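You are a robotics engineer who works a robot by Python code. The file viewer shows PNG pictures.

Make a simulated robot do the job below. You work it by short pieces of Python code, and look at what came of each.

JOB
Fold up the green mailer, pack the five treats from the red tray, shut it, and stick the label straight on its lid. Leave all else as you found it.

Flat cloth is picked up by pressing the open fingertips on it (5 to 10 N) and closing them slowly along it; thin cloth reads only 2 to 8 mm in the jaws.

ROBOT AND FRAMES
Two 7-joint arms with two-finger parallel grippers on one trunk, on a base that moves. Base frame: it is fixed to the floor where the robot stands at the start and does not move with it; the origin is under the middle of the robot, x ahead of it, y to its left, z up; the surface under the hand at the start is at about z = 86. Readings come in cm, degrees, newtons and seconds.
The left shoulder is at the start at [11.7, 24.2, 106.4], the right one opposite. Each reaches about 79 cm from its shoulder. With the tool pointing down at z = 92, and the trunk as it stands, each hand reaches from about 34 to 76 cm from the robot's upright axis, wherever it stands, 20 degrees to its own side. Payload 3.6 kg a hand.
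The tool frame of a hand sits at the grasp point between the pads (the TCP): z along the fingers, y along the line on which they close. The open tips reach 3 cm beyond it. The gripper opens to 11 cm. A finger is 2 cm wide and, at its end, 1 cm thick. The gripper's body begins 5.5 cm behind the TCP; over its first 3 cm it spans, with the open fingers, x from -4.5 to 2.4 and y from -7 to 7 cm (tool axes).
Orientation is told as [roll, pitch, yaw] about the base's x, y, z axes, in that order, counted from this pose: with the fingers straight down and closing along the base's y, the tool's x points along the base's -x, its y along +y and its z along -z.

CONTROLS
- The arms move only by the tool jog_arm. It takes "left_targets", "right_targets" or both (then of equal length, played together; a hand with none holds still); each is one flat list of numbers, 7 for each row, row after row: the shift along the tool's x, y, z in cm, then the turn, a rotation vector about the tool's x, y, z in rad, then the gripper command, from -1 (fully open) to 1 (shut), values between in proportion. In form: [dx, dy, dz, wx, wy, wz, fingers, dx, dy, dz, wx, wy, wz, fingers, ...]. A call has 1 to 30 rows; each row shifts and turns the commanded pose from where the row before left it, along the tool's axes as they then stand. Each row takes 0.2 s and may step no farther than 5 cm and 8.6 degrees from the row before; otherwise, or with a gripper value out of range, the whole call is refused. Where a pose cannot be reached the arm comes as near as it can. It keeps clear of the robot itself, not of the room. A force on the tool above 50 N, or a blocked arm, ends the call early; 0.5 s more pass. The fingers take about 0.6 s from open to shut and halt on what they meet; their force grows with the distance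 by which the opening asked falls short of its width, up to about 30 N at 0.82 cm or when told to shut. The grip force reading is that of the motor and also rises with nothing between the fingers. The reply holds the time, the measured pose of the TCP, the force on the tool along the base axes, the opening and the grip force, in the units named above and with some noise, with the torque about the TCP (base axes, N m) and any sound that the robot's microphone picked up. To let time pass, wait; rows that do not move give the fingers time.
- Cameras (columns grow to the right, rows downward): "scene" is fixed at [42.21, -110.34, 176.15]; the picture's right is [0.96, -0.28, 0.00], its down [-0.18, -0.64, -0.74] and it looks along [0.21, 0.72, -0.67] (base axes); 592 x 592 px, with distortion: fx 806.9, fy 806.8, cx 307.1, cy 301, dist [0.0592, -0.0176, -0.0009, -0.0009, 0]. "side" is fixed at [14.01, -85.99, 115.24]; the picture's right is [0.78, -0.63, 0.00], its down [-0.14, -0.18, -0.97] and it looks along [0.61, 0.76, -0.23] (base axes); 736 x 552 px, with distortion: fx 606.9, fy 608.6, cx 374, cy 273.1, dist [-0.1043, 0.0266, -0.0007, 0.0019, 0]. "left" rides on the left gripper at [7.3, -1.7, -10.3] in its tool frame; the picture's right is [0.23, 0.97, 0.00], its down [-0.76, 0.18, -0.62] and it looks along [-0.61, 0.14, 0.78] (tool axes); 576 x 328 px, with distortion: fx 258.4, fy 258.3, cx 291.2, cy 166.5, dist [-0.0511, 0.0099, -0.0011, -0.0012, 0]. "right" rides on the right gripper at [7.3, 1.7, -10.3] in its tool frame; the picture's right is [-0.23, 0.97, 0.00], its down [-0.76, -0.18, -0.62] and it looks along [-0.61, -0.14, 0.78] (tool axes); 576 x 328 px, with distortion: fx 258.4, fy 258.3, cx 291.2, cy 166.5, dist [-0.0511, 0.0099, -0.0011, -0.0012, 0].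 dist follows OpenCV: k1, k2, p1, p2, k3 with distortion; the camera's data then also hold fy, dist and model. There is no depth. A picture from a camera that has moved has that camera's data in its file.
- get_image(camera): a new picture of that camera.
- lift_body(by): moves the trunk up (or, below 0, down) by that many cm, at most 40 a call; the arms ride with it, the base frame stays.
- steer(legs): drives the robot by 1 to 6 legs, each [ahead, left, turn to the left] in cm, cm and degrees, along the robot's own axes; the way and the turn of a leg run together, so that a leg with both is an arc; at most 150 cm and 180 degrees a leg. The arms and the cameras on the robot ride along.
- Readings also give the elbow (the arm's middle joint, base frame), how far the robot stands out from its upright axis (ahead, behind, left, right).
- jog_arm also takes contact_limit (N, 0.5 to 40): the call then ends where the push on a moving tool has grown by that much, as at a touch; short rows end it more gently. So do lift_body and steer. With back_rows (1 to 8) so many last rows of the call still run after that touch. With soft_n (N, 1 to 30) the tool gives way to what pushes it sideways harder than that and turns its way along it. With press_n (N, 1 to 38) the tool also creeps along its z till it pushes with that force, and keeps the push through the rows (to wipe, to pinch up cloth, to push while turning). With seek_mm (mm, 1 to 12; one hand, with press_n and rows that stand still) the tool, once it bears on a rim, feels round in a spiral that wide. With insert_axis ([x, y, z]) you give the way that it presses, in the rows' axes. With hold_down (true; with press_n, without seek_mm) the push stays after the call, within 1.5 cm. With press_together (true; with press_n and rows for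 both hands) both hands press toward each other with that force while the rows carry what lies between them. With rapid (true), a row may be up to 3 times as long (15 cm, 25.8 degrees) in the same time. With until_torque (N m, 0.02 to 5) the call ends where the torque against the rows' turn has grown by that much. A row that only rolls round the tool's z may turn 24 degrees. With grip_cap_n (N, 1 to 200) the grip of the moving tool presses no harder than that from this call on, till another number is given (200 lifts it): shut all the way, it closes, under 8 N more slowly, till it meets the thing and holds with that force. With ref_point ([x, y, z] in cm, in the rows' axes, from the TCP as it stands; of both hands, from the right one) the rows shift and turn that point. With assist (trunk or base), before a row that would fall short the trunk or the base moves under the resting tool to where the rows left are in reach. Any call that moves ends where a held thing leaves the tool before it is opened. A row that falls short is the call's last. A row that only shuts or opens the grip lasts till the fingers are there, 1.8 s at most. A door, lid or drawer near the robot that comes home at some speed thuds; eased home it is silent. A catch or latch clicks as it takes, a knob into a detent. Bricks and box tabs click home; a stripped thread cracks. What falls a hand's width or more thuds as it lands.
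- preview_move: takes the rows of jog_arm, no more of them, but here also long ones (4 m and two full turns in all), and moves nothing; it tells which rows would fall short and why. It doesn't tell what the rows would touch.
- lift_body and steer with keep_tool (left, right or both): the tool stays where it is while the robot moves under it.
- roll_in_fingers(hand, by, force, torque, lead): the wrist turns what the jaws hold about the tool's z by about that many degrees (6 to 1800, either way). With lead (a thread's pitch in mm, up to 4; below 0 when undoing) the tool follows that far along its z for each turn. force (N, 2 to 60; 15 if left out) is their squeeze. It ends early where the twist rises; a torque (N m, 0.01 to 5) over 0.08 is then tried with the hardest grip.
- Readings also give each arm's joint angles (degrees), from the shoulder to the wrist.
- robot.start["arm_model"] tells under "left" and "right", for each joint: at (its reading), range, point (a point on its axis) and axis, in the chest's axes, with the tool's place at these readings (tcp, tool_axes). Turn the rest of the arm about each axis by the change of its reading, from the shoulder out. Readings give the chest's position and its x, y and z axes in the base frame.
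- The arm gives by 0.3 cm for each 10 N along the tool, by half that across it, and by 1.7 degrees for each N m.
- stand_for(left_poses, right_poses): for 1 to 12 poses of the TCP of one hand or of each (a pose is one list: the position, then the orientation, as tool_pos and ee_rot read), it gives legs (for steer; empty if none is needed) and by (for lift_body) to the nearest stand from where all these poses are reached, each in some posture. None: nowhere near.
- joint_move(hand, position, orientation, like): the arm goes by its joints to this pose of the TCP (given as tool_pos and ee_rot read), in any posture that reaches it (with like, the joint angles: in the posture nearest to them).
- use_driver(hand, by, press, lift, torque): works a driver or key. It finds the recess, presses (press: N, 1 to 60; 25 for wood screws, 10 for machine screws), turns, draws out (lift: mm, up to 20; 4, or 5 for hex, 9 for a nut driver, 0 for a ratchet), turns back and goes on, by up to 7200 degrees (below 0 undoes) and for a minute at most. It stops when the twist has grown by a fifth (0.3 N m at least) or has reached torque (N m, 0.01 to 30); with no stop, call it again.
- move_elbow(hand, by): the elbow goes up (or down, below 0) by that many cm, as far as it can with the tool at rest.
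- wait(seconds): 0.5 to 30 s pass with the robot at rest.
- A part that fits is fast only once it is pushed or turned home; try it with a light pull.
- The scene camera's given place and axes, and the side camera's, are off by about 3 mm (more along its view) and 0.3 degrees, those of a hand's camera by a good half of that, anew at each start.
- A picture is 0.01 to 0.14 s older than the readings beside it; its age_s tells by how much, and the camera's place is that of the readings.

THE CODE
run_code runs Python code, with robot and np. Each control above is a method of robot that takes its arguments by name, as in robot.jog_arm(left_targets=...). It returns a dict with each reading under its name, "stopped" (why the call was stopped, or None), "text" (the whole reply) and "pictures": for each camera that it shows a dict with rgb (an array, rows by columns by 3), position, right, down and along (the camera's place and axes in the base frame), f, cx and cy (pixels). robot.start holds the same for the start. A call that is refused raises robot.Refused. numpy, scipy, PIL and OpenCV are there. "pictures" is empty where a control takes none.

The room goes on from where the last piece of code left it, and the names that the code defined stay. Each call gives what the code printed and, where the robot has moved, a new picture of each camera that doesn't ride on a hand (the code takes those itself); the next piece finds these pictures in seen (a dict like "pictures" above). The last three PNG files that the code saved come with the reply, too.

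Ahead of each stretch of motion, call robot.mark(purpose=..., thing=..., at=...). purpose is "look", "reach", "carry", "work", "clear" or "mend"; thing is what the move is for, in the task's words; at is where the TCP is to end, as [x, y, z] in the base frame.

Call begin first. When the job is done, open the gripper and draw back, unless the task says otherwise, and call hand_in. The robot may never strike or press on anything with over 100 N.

Request:
begin()

```text
The code runs in /workdir/runs/start0.
clock: 0.0
left_tool_pos: [45.06, 25.81, 107.33]
left_ee_rot: [-0.1, 0.1, 0.1]
left_force: [0.6, -0.2, -0.6]
left_wrist_torque: [-0.01, -0.01, -0.02]
left_opening: 10.98
left_grip_force: 0.2
left_joint angles: [148.2, 54.3, -104.4, 111.1, 163.9, -125.1, 100.4]
left_elbow: [27.5, 48.07, 119.81]
right_tool_pos: [42.82, -10.29, 109.68]
right_ee_rot: [0.0, 0.1, 0.0]
right_force: [-0.1, -0.2, 0.8]
right_wrist_torque: [0.01, 0.01, 0.0]
right_opening: 10.99
right_grip_force: 0.1
right_joint angles: [143.1, 30.6, -92.0, 106.4, -95.0, 119.7, -143.2]
right_elbow: [34.2, -37.45, 123.46]
trunk travel left (down, up): [-18.2, 58.1]
robot x, y, heading: [0.34, -0.16, -0.2]
stands out: [50.5, 27.5, 54.9, 43.4]
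chest position: [9.84, -0.09, 107.0]
chest axes: [[0.962, 0.0, -0.2731], [0.0, 1.0, -0.0001], [0.2731, 0.0001, 0.962]]
at 0 s; pictures: scene, side
```

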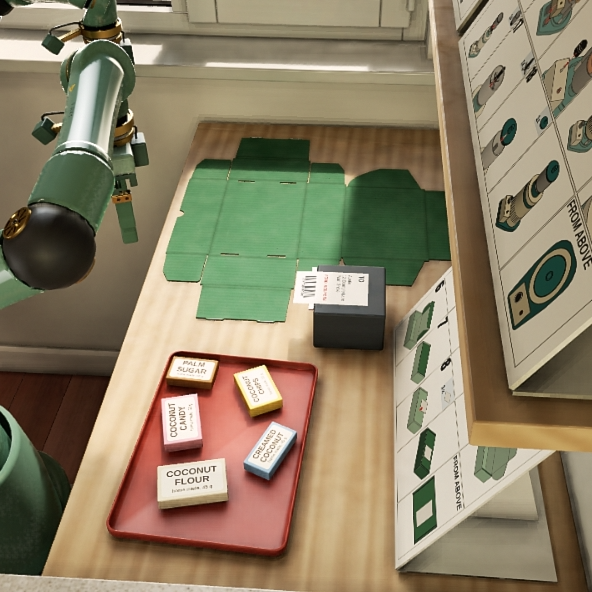

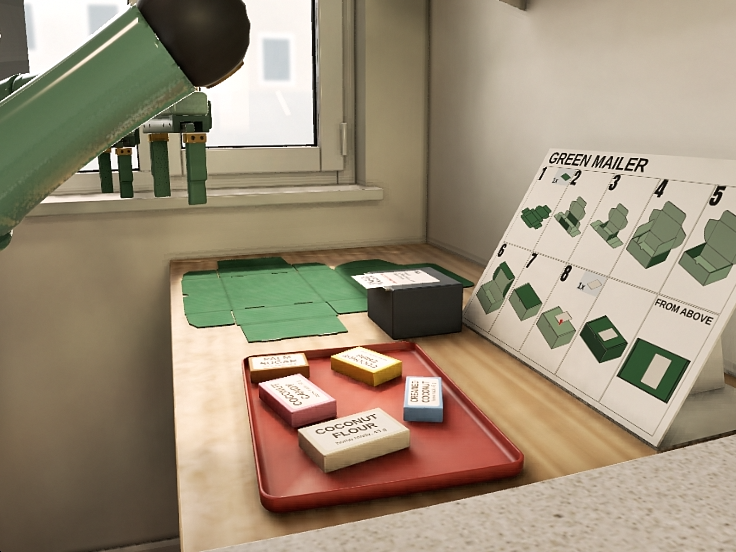

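```python
from PIL import Image
import cv2, json
print(robot.start.keys())
P={}
for c in ['scene','side','left','right']:
    r=robot.get_image(camera=c)
    P[c]=r['pictures'][c]
    print(c,{k:v for k,v in P[c].items() if k!='rgb'})
def save(img,name,box=None,s=1):
    im=Image.fromarray(img)
    if box: im=im.crop(box)
    if s!=1: im=im.resize((int(im.width*s),int(im.height*s)),Image.LANCZOS)
    im.save(name)
save(P['side']['rgb'],'a.png',(460,140,736,460),4)
save(P['left']['rgb'],'l.png',None,2)
save(P['right']['rgb'],'r.png',None,2)
print(robot.start['arm_model'])
```

```text
dict_keys(['stopped', 'text', 'clock', 'left_tool_pos', 'left_ee_rot', 'left_force', 'left_wrist_torque', 'left_opening', 'left_grip_force', 'left_joint angles', 'left_elbow', 'right_tool_pos', 'right_ee_rot', 'right_force', 'right_wrist_torque', 'right_opening', 'right_grip_force', 'right_joint angles', 'right_elbow', 'trunk travel left (down, up)', 'robot x, y, heading', 'stands out', 'chest position', 'chest axes', 'pictures', 'arm_model'])
scene {'position': array([  42.21, -110.34,  176.15]), 'right': array([ 0.961 , -0.2765,  0.    ]), 'down': array([-0.1846, -0.6417, -0.7444]), 'along': array([ 0.2058,  0.7154, -0.6677]), 'f': 806.9, 'cx': 307.1, 'cy': 301.0, 'fy': 806.8, 'dist': array([ 0.0592, -0.0176, -0.0009, -0.0009,  0.    ]), 'model': 'radial', 'age_s': 0.041}
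side {'position': array([ 14.01, -85.99, 115.24]), 'right': array([ 0.7792, -0.6268,  0.    ]), 'down': array([-0.1439, -0.1789, -0.9733]), 'along': array([ 0.61  ,  0.7584, -0.2296]), 'f': 606.9, 'cx': 374.0, 'cy': 273.1, 'fy': 608.6, 'dist': array([-0.1043,  0.0266, -0.0007,  0.0019,  0.    ]), 'model': 'radial', 'age_s': 0.024}
left {'position': array([ 37.75,  24.14, 117.61]), 'right': array([-2.294e-01,  9.733e-01, -3.000e-04]), 'down': array([0.7613, 0.1797, 0.623 ]), 'along': array([ 0.6064,  0.1427, -0.7822]), 'f': 258.4, 'cx': 291.2, 'cy': 166.5, 'fy': 258.3, 'dist': array([-0.0511,  0.0099, -0.0011, -0.0012,  0.    ]), 'model': 'radial', 'age_s': 0.024}
right {'position': array([ 35.49,  -8.66, 119.93]), 'right': array([2.274e-01, 9.738e-01, 4.000e-04]), 'down': array([ 0.7624, -0.1783,  0.622 ]), 'along': array([ 0.6058, -0.1411, -0.783 ]), 'f': 258.4, 'cx': 291.2, 'cy': 166.5, 'fy': 258.3, 'dist': array([-0.0511,  0.0099, -0.0011, -0.0012,  0.    ]), 'model': 'radial', 'age_s': 0.027}
{'left': {'at': [148.19, 54.32, -104.41, 111.09, 163.86, -125.08, 100.42], 'range': [[-66.0, 170.0], [-23.0, 147.0], [-147.0, 147.0], [2.0, 144.0], [-164.0, 164.0], [-164.0, 164.0], [-172.0, 172.0]], 'point': [[1.93, 17.36, 0.01], [1.93, 24.16, 0.01], [4.8, 31.77, 4.66], [13.33, 47.86, 17.06], [19.19, 41.92, 21.95], [28.46, 25.88, 28.28], [29.97, 25.87, 22.99]], 'axis': [[0.0, -1.0, -0.0001], [-0.8501, -0.0001, 0.5265], [-0.3071, -0.8122, -0.4959], [0.7169, 0.1453, -0.6818], [-0.4734, 0.8194, -0.3233], [-0.9563, 0.1555, 0.2476], [-0.274, 0.0004, 0.9617]], 'slides': [False, False, False, False, False, False, False], 'tcp': [33.67, 25.87, 10.01], 'tool_axes': [[-0.9617, -0.0015, -0.274], [-0.0013, 1.0, -0.0008], [0.274, -0.0004, -0.9617]]}, 'right': {'at': [143.11, 30.55, -91.97,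 106.43, -94.98, 119.72, -143.2], 'range': [[-66.0, 170.0], [-23.0, 147.0], [-147.0, 147.0], [2.0, 144.0], [-164.0, 164.0], [-164.0, 164.0], [-172.0, 172.0]], 'point': [[1.93, -17.38, 0.01], [1.93, -24.18, 0.01], [6.76, -28.94, 6.46], [19.01, -37.53, 22.63], [22.32, -29.31, 26.5], [25.7, -10.33, 29.93], [27.2, -10.33, 24.64]], 'axis': [[0.0, -1.0, -0.0001], [0.8002, 0.0001, -0.5998], [0.5165, -0.5084, 0.6891], [-0.7892, 0.0296, 0.6134], [0.1726, 0.9693, 0.1753], [-0.3628, 0.6933, -0.6227], [0.2727, 0.0, -0.9621]], 'slides': [False, False, False, False, False, False, False], 'tcp': [30.88, -10.33, 11.65], 'tool_axes': [[-0.9621, -0.0003, -0.2727], [-0.0003, 1.0, -0.0001], [0.2727, 0.0, -0.9621]]}}
at 0 s; pictures: a.png, l.png, r.png
```

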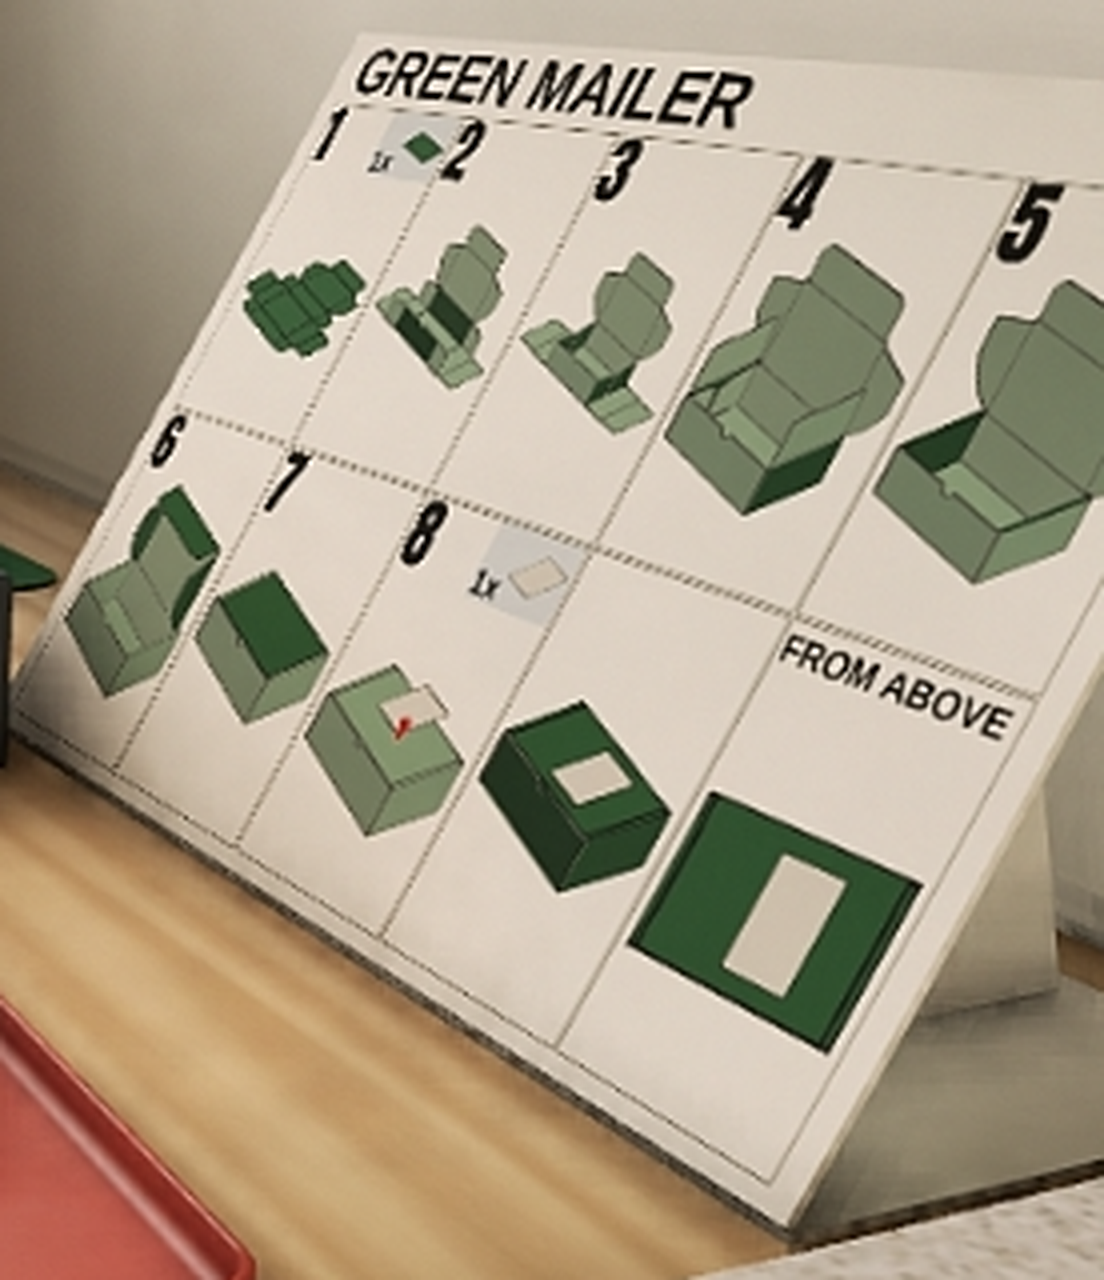

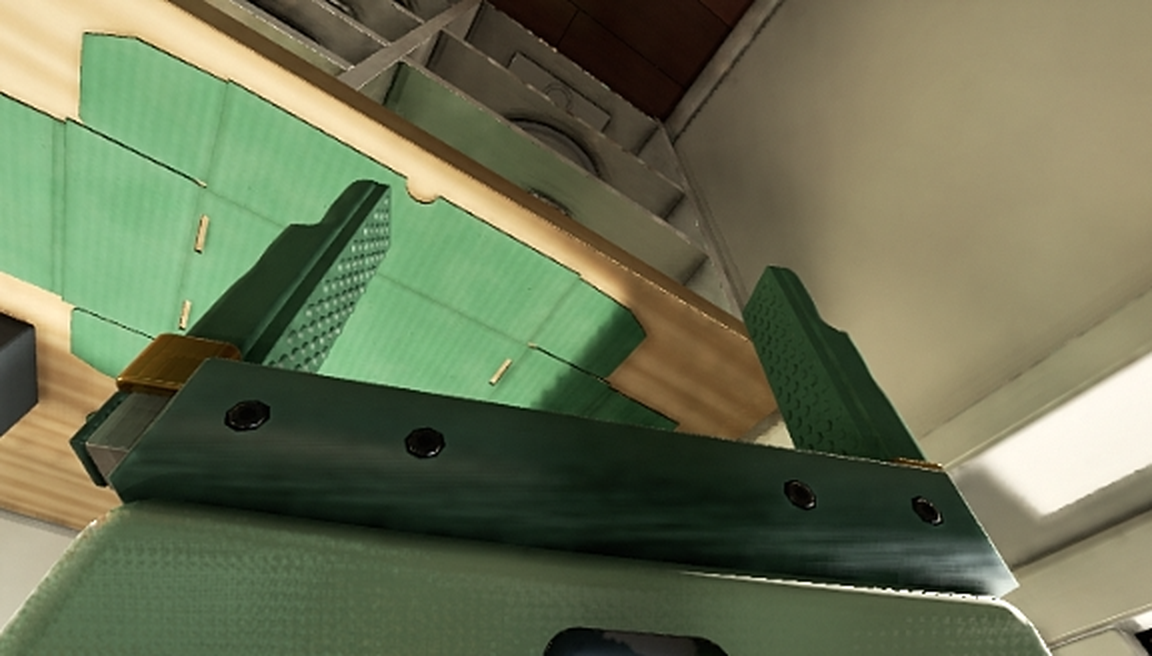

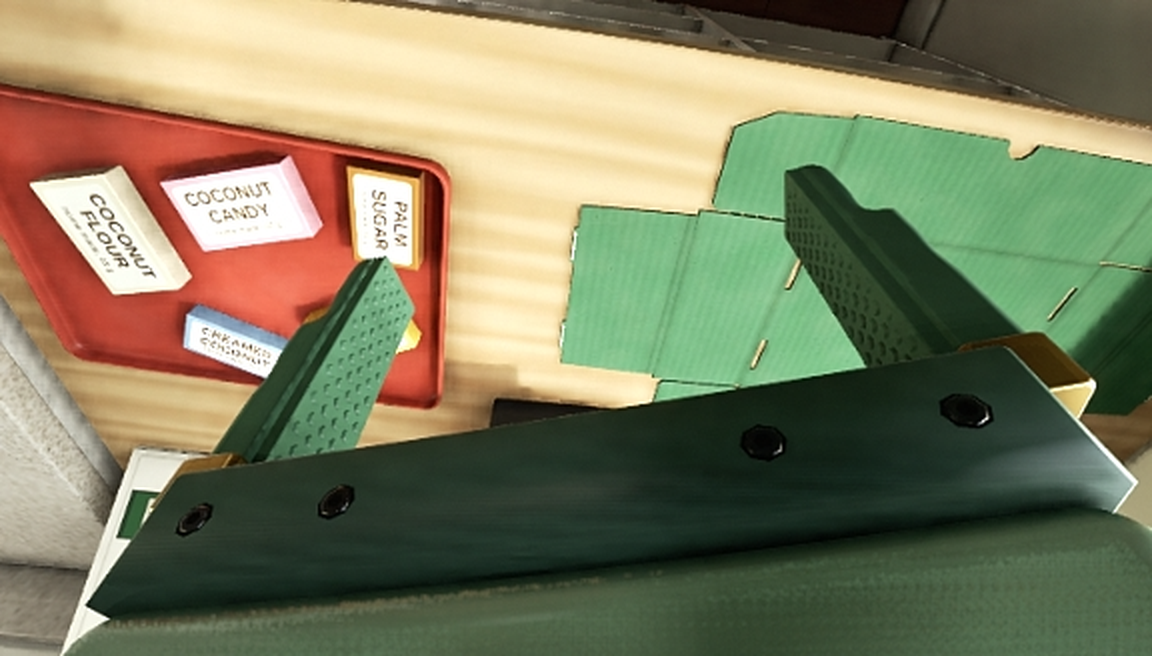

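```python
from scipy.spatial.transform import Rotation as Rot
def avg(c,n=6):
    ps=[robot.get_image(camera=c)['pictures'][c] for _ in range(n)]
    p=dict(ps[-1]); p['rgb']=np.mean([q['rgb'].astype(float) for q in ps],0).round().astype(np.uint8); return p
def KK(p): return np.array([[p['f'],0,p['cx']],[0,p.get('fy',p['f']),p['cy']],[0,0,1.]])
def RR(p): return np.array([p['right'],p['down'],p['along']],float)
def proj(p,X):
    X=np.asarray(X,float); sh=X.shape[:-1]
    c=(X.reshape(-1,3)-p['position'])@RR(p).T
    x=c[:,0]/c[:,2]; y=c[:,1]/c[:,2]
    k1,k2,p1,p2,k3=p['dist']; r2=x*x+y*y; d=1+k1*r2+k2*r2*r2+k3*r2**3
    xd=x*d+2*p1*x*y+p2*(r2+2*x*x); yd=y*d+p1*(r2+2*y*y)+2*p2*x*y
    u=np.stack([p['f']*xd+p['cx'],p.get('fy',p['f'])*yd+p['cy']],-1)
    u[(c[:,2]<=0)]=-1e4
    return u.reshape(sh+(2,))
def ray(p,uv):
    q=cv2.undistortPointsIter(np.array([[uv]],float),KK(p),np.array(p['dist'],float),None,None,(3,50,1e-9))[0,0]
    d=RR(p).T@np.array([q[0],q[1],1]); return d/np.linalg.norm(d)
def onz(p,uv,z):
    d=ray(p,uv); return p['position']+d*(z-p['position'][2])/d[2]
def tri(*obs):
    A=np.zeros((3,3));b=np.zeros(3)
    for p,uv in obs:
        d=ray(p,uv);M=np.eye(3)-np.outer(d,d);A+=M;b+=M@p['position']
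    X=np.linalg.solve(A,b)
    return X,[float(np.linalg.norm(np.cross(X-p['position'],ray(p,uv)))) for p,uv in obs]
def top(p,z,x0,x1,y0,y1,s=20,grid=5,name=None):
    # picture: up = +x, left = +y
    xs=x1-(np.arange(int((x1-x0)*s))+.5)/s; ys=y1-(np.arange(int((y1-y0)*s))+.5)/s
    X,Y=np.meshgrid(xs,ys,indexing='ij')
    u=proj(p,np.stack([X,Y,np.full_like(X,z)],-1)).astype(np.float32)
    im=cv2.remap(p['rgb'],u[...,0],u[...,1],cv2.INTER_CUBIC)
    im=np.ascontiguousarray(im)
    if grid:
        ov=im.copy()
        for x in np.arange(np.ceil(x0/grid)*grid,x1,grid):
            r=int((x1-x)*s); cv2.line(ov,(0,r),(im.shape[1],r),(255,255,0),1)
        for y in np.arange(np.ceil(y0/grid)*grid,y1,grid):
            c=int((y1-y)*s); cv2.line(ov,(c,0),(c,im.shape[0]),(255,255,0),1)
        im=cv2.addWeighted(ov,.35,im,.65,0)
        for x in np.arange(np.ceil(x0/grid)*grid,x1,grid):
            cv2.putText(im,'%g'%x,(2,int((x1-x)*s)-2),0,.45,(0,0,255),1)
        for y in np.arange(np.ceil(y0/grid)*grid,y1,grid):
            cv2.putText(im,'%g'%y,(int((y1-y)*s)+2,12),0,.45,(0,0,255),1)
    if name: Image.fromarray(im).save(name)
    return im
P0={c:avg(c) for c in ['scene','side','left','right']}
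top(P0['scene'],86,35,100,-55,40,14,name='a.png')
top(P0['left'],86,35,75,-15,40,20,name='b.png')
top(P0['right'],86,35,75,-50,25,16,name='c.png')
```

```text
at 0 s; pictures: a.png, b.png, c.png
```

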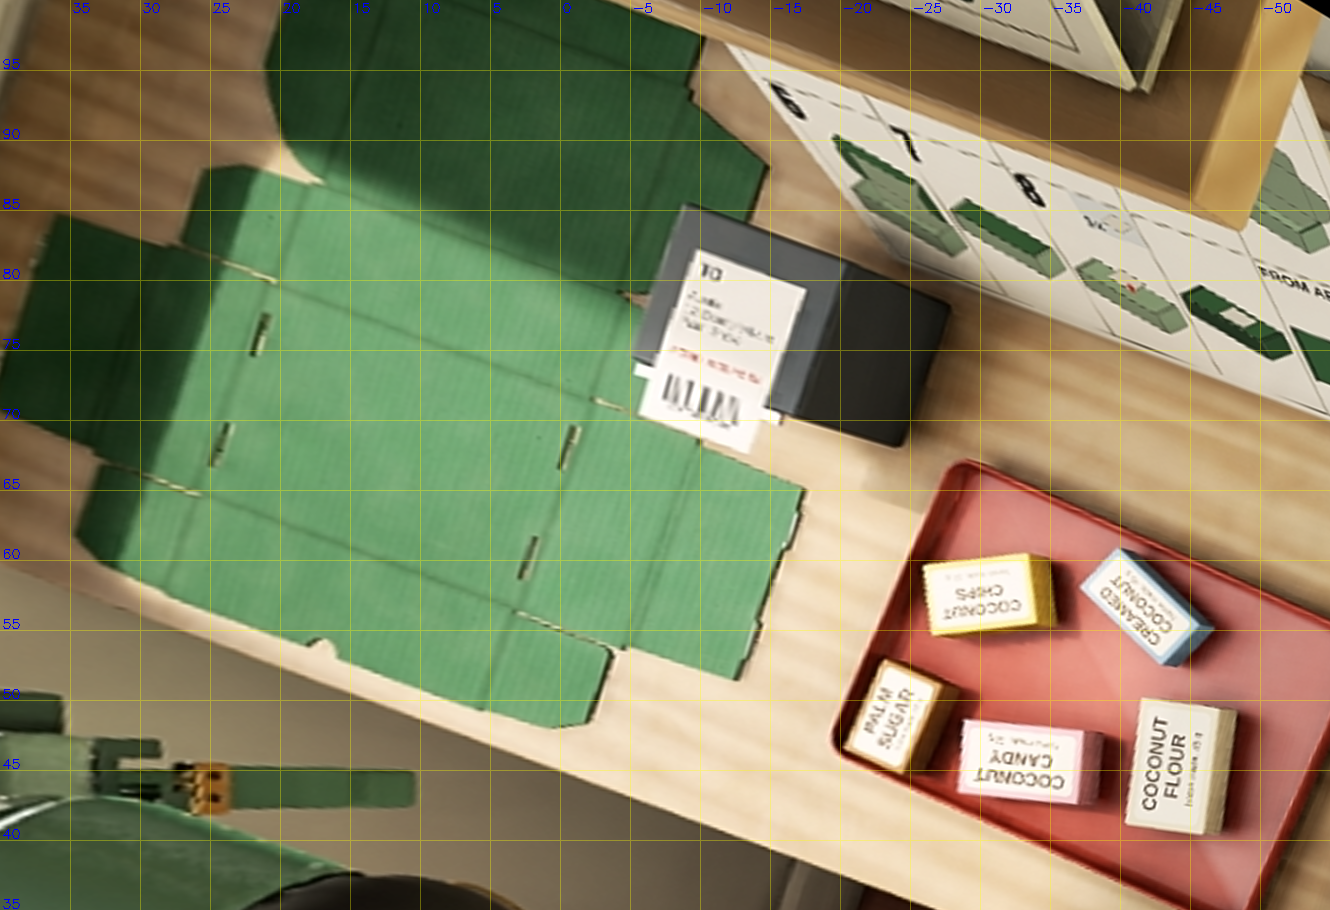

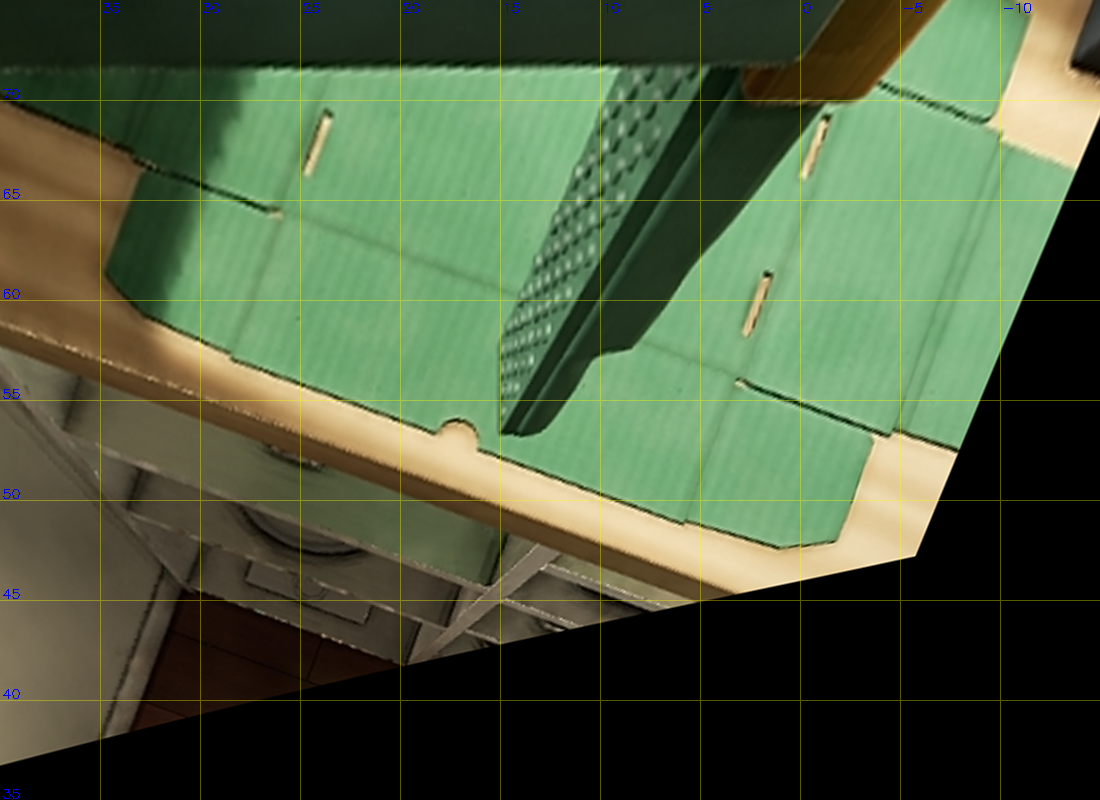

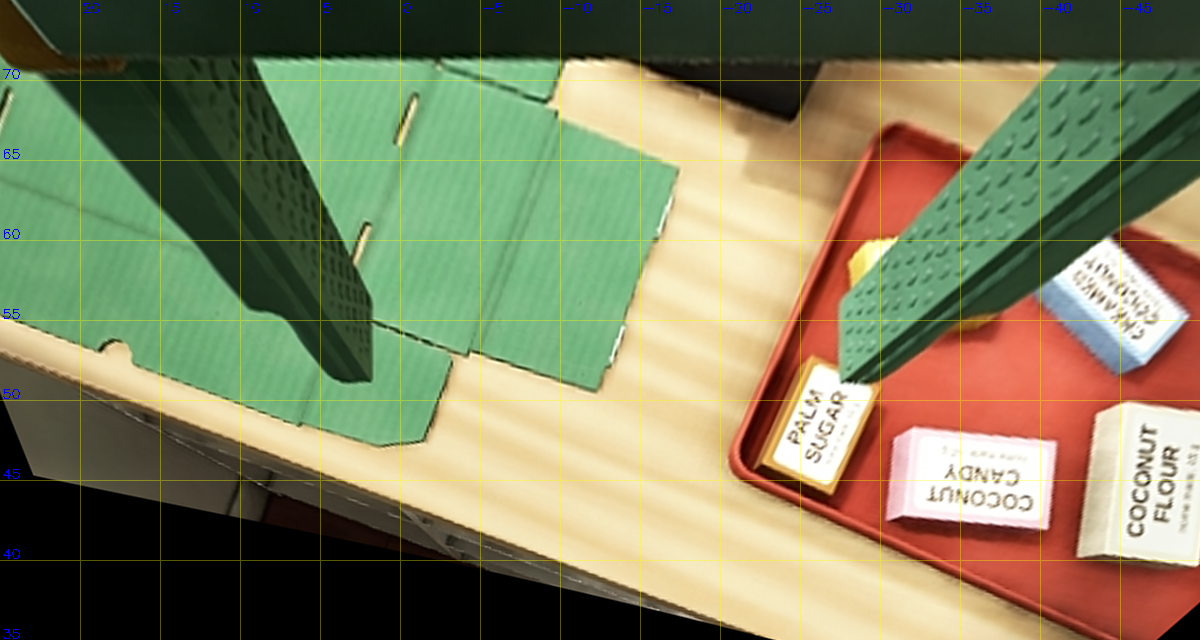

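```python
def crop(p,box,s,name,step=20):
    im=Image.fromarray(p['rgb']).crop(box); im=im.resize((int(im.width*s),int(im.height*s)),Image.BICUBIC)
    a=np.array(im); ov=a.copy()
    for x in range(int(np.ceil(box[0]/step)*step),box[2],step):
        c=int((x-box[0]+.5)*s); cv2.line(ov,(c,0),(c,a.shape[0]),(0,255,255),1)
    for y in range(int(np.ceil(box[1]/step)*step),box[3],step):
        r=int((y-box[1]+.5)*s); cv2.line(ov,(0,r),(a.shape[1],r),(0,255,255),1)
    a=cv2.addWeighted(ov,.25,a,.75,0)
    for x in range(int(np.ceil(box[0]/step)*step),box[2],step):
        cv2.putText(a,str(x),(int((x-box[0]+.5)*s)+2,12),0,.4,(255,0,0),1)
    for y in range(int(np.ceil(box[1]/step)*step),box[3],step):
        cv2.putText(a,str(y),(2,int((y-box[1]+.5)*s)-2),0,.4,(255,0,0),1)
    Image.fromarray(a).save(name)
crop(P0['scene'],(150,110,470,360),4,'a.png')
crop(P0['side'],(160,230,500,360),4,'b.png')
# height by matching
def gray(p,z,box): 
    im=top(p,z,*box,s=10,grid=0).astype(np.float32)
    return (im[...,0]-im[...,1])/(im.sum(-1)+30)
for z in [85,85.5,86,86.5,87]:
    out=[]
    for c,box in [('left',(46,58,-6,8)),('right',(46,68,-19,0)),('side',(46,60,-19,8)),('left',(56,70,20,36))]:
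        a=gray(P0['scene'],z,box); b=gray(P0[c],z,box)
        m=12
        res=cv2.matchTemplate(b,a[m:-m,m:-m],cv2.TM_CCOEFF_NORMED); _,v,_,l=cv2.minMaxLoc(res)
        out.append((c,round(-(l[1]-m)/10,1),round(-(l[0]-m)/10,1),round(v,2)))
    print(z,out)
```

```text
85 [('left', -0.1, -1.2, 0.85), ('right', -0.4, -1.0, 0.98), ('side', 0.4, 1.2, 0.73), ('left', 0.0, -1.1, 0.91)]
85.5 [('left', -0.4, -0.9, 0.93), ('right', -0.6, -0.4, 0.98), ('side', 0.1, 1.2, 0.85), ('left', -0.2, -0.4, 0.94)]
86 [('left', -0.5, 0.1, 0.93), ('right', -0.8, 0.2, 0.98), ('side', -0.3, 1.2, 0.98), ('left', -0.5, 0.3, 0.96)]
86.5 [('left', -0.6, 1.1, 0.92), ('right', -1.0, 0.8, 0.99), ('side', -0.9, 0.5, 0.98), ('left', -0.7, 0.9, 0.97)]
87 [('left', -0.8, 1.2, 0.83), ('right', -1.2, 1.2, 0.98), ('side', -1.2, -0.3, 0.96), ('left', -1.1, 1.2, 0.95)]
at 0 s; pictures: a.png, b.png
```

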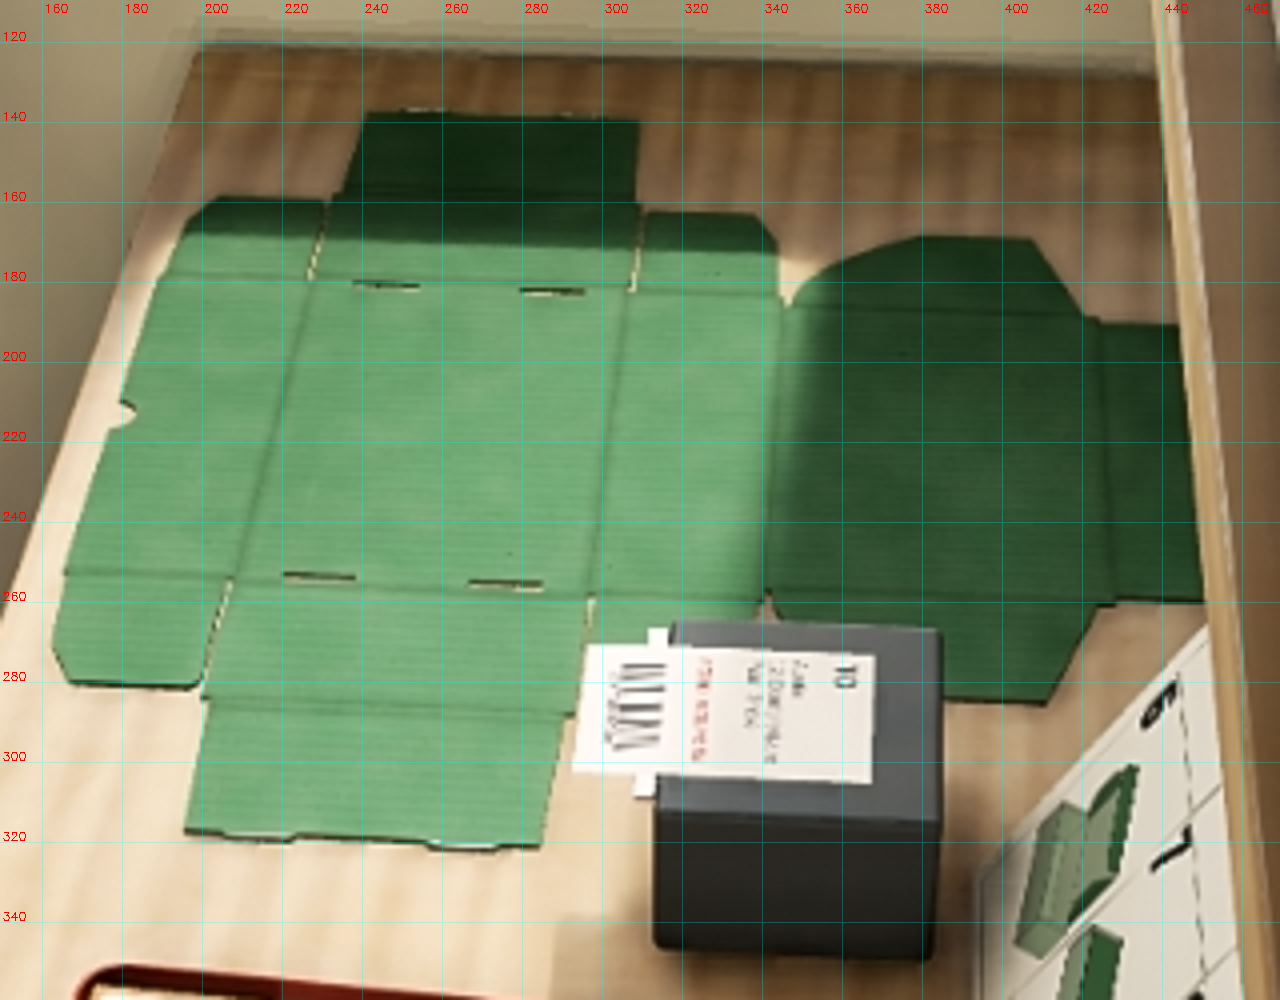

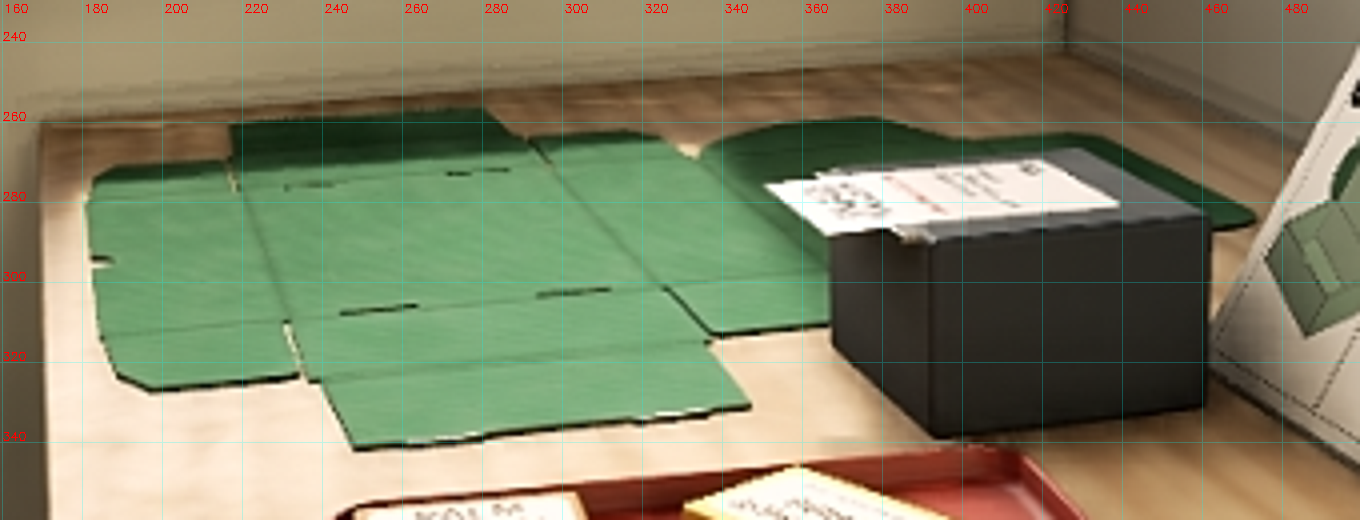

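```python
class Fr:
    def __init__(s,o,deg):
        s.o=np.array(o,float); s.deg=deg; s.R=Rot.from_euler('z',deg,degrees=True).as_matrix()
    def w(s,p): return np.asarray(p,float)@s.R.T+s.o
    def l(s,p): return (np.asarray(p,float)-s.o)@s.R
B=Fr([67.4,11.9,86.0],-20.2)
def topf(p,F,z,x0,x1,y0,y1,s=20,grid=2,name=None,gain=1):
    xs=x1-(np.arange(int((x1-x0)*s))+.5)/s; ys=y1-(np.arange(int((y1-y0)*s))+.5)/s
    X,Y=np.meshgrid(xs,ys,indexing='ij')
    u=proj(p,F.w(np.stack([X,Y,np.full_like(X,z)],-1))).astype(np.float32)
    im=np.ascontiguousarray(cv2.remap(p['rgb'],u[...,0],u[...,1],cv2.INTER_CUBIC))
    if gain!=1: im=(255*(im/255.)**(1/gain)).astype(np.uint8)
    if grid:
        ov=im.copy()
        for x in np.arange(np.ceil(x0/grid)*grid,x1,grid):
            r=int((x1-x)*s); cv2.line(ov,(0,r),(im.shape[1],r),(255,255,0),1)
        for y in np.arange(np.ceil(y0/grid)*grid,y1,grid):
            c=int((y1-y)*s); cv2.line(ov,(c,0),(c,im.shape[0]),(255,255,0),1)
        im=cv2.addWeighted(ov,.22,im,.78,0)
        for x in np.arange(np.ceil(x0/grid)*grid,x1,grid):
            cv2.putText(im,'%g'%x,(2,int((x1-x)*s)-2),0,.4,(0,0,255),1)
        for y in np.arange(np.ceil(y0/grid)*grid,y1,grid):
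            cv2.putText(im,'%g'%y,(int((y1-y)*s)+2,12),0,.4,(0,0,255),1)
    if name: Image.fromarray(im).save(name)
    return im
topf(P0['scene'],B,0,-22,44,-36,40,17,name='a.png',gain=1.4)
topf(P0['left'],B,0,-21,12,-26,26,26,name='b.png')
topf(P0['right'],B,0,-21,14,-34,16,26,name='c.png')
```

```text
at 0 s; pictures: a.png, b.png, c.png
```

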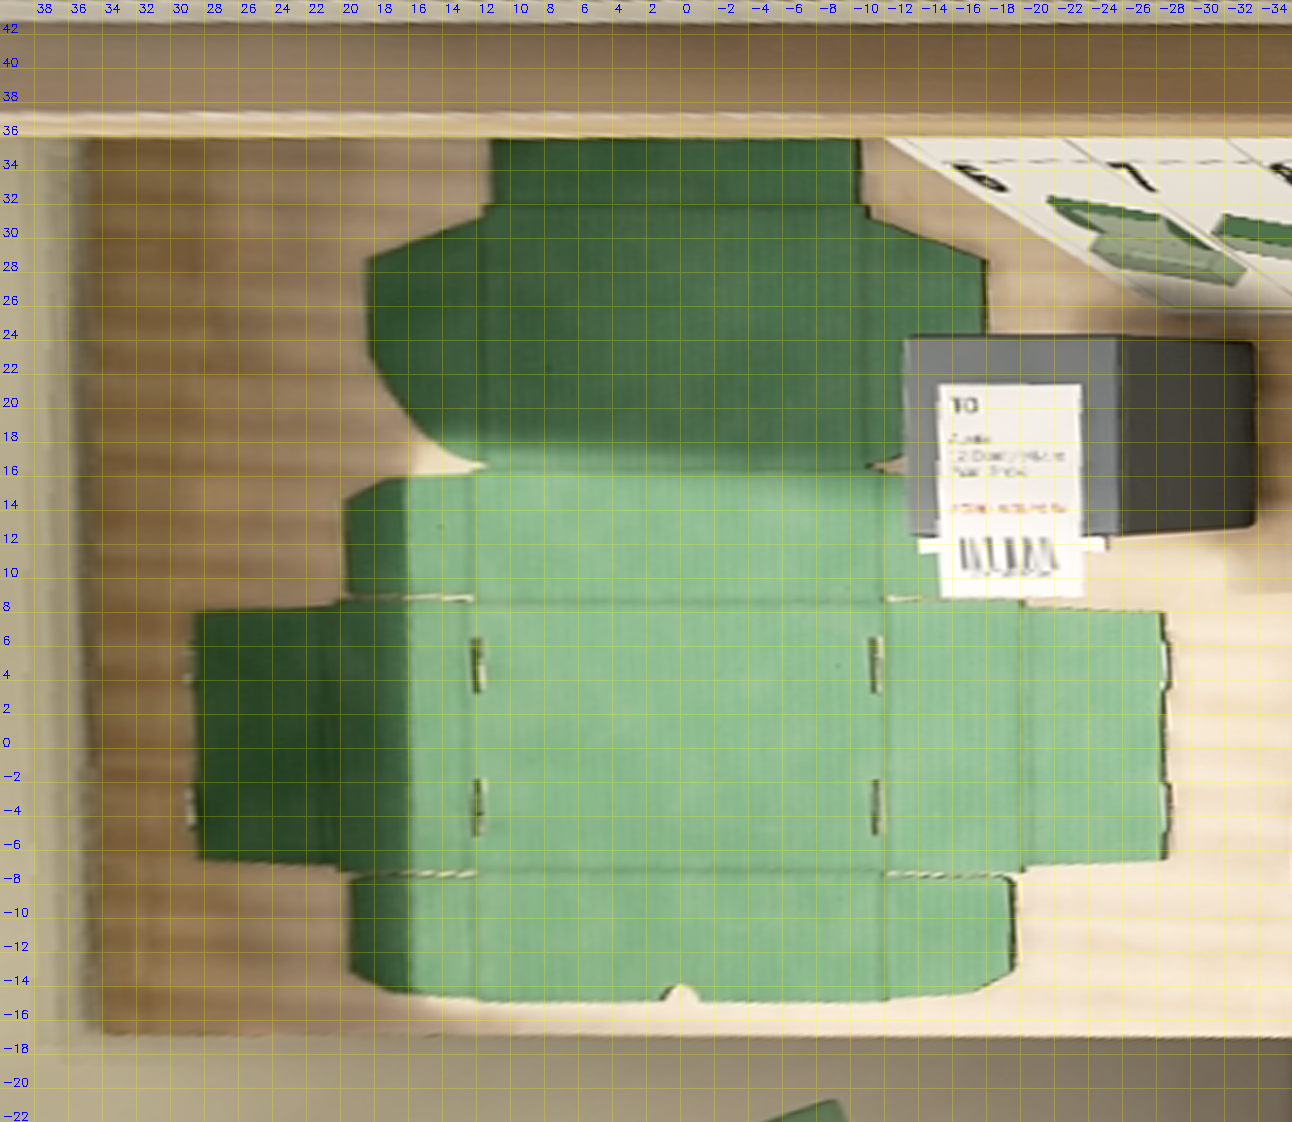

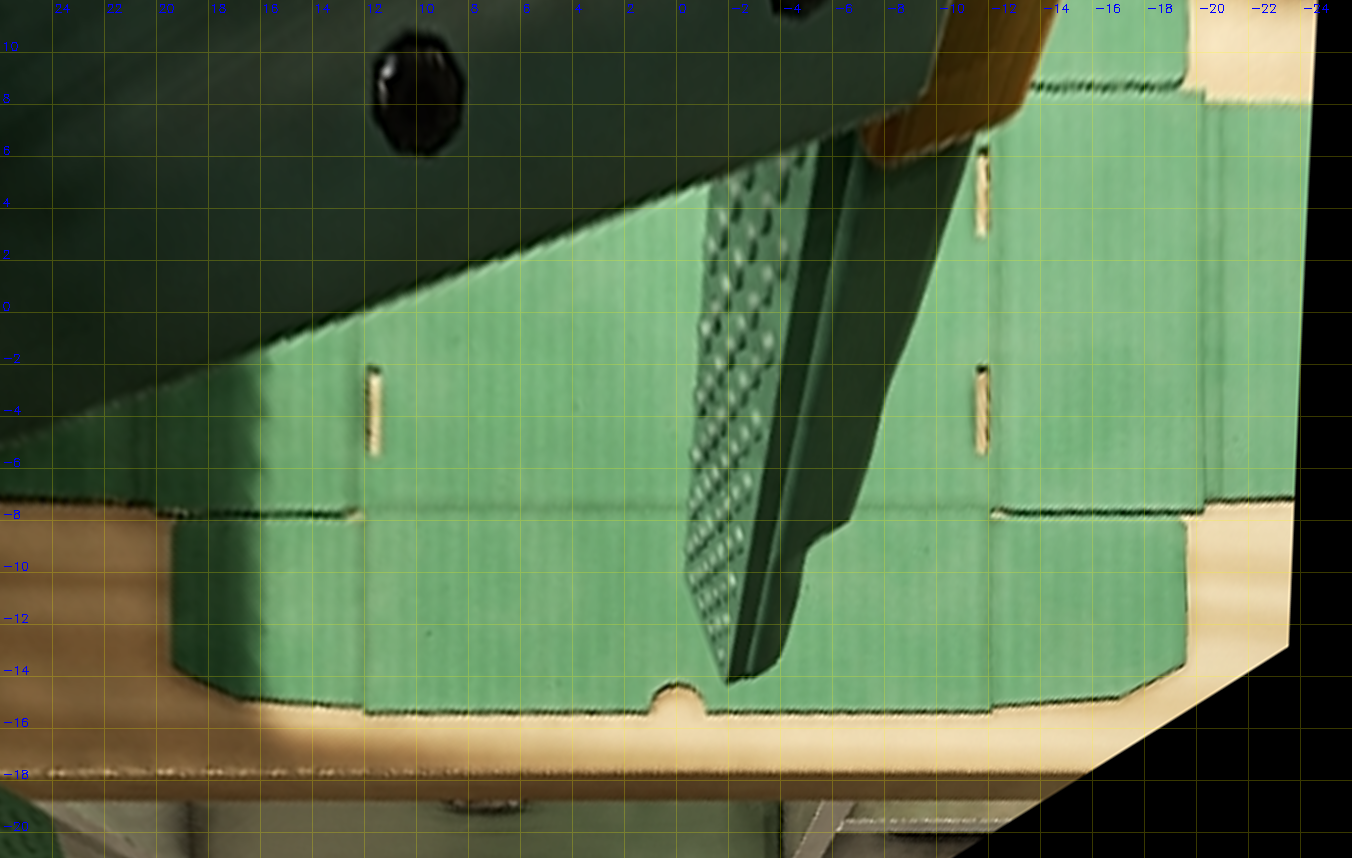

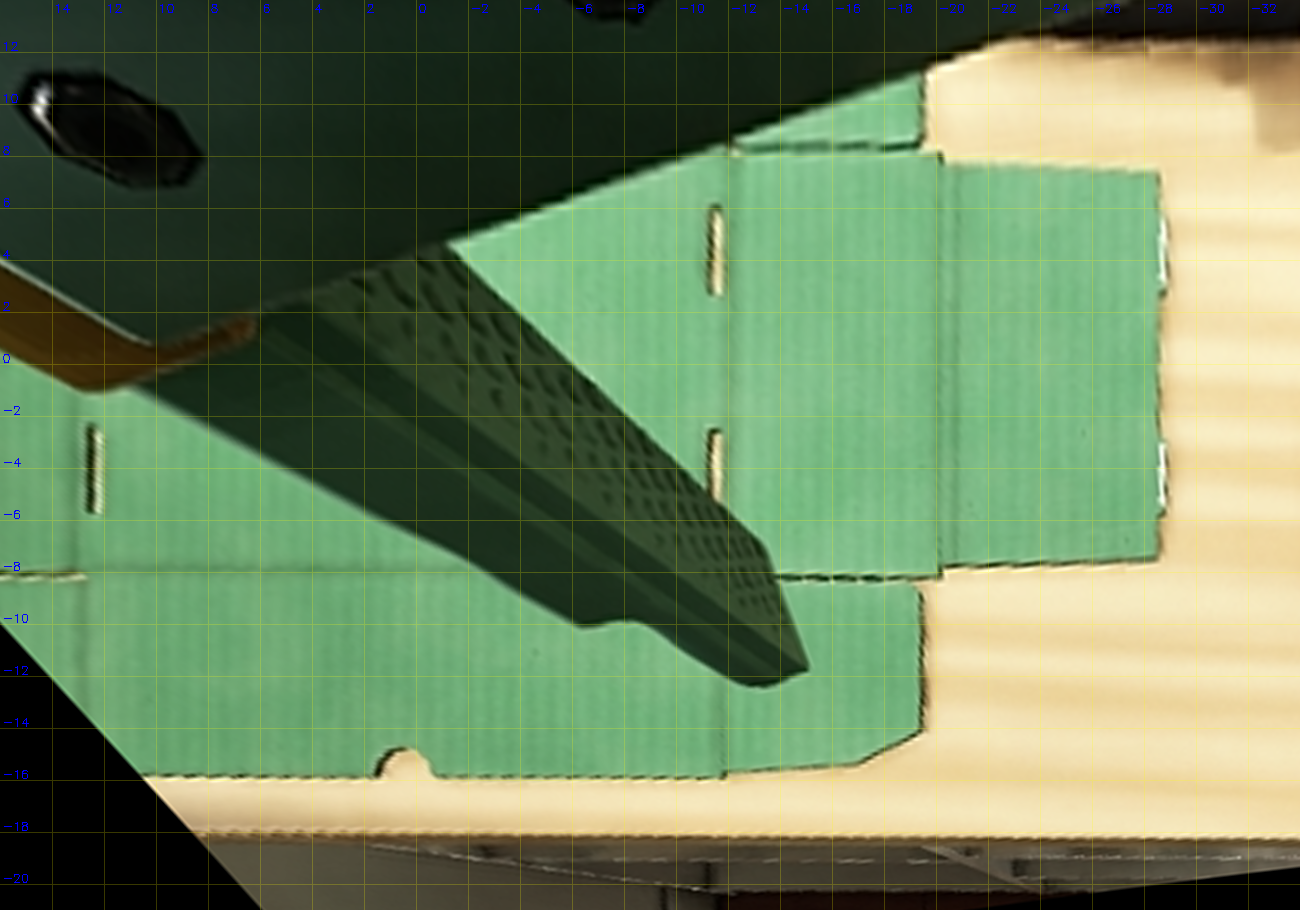

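```python
crop(P0['scene'],(0,0,592,300),2.4,'a.png')
crop(P0['side'],(0,0,736,300),2,'b.png')
crop(P0['side'],(90,70,230,215),8,'c.png',10)
```

```text
at 0 s; pictures: a.png, b.png, c.png
```

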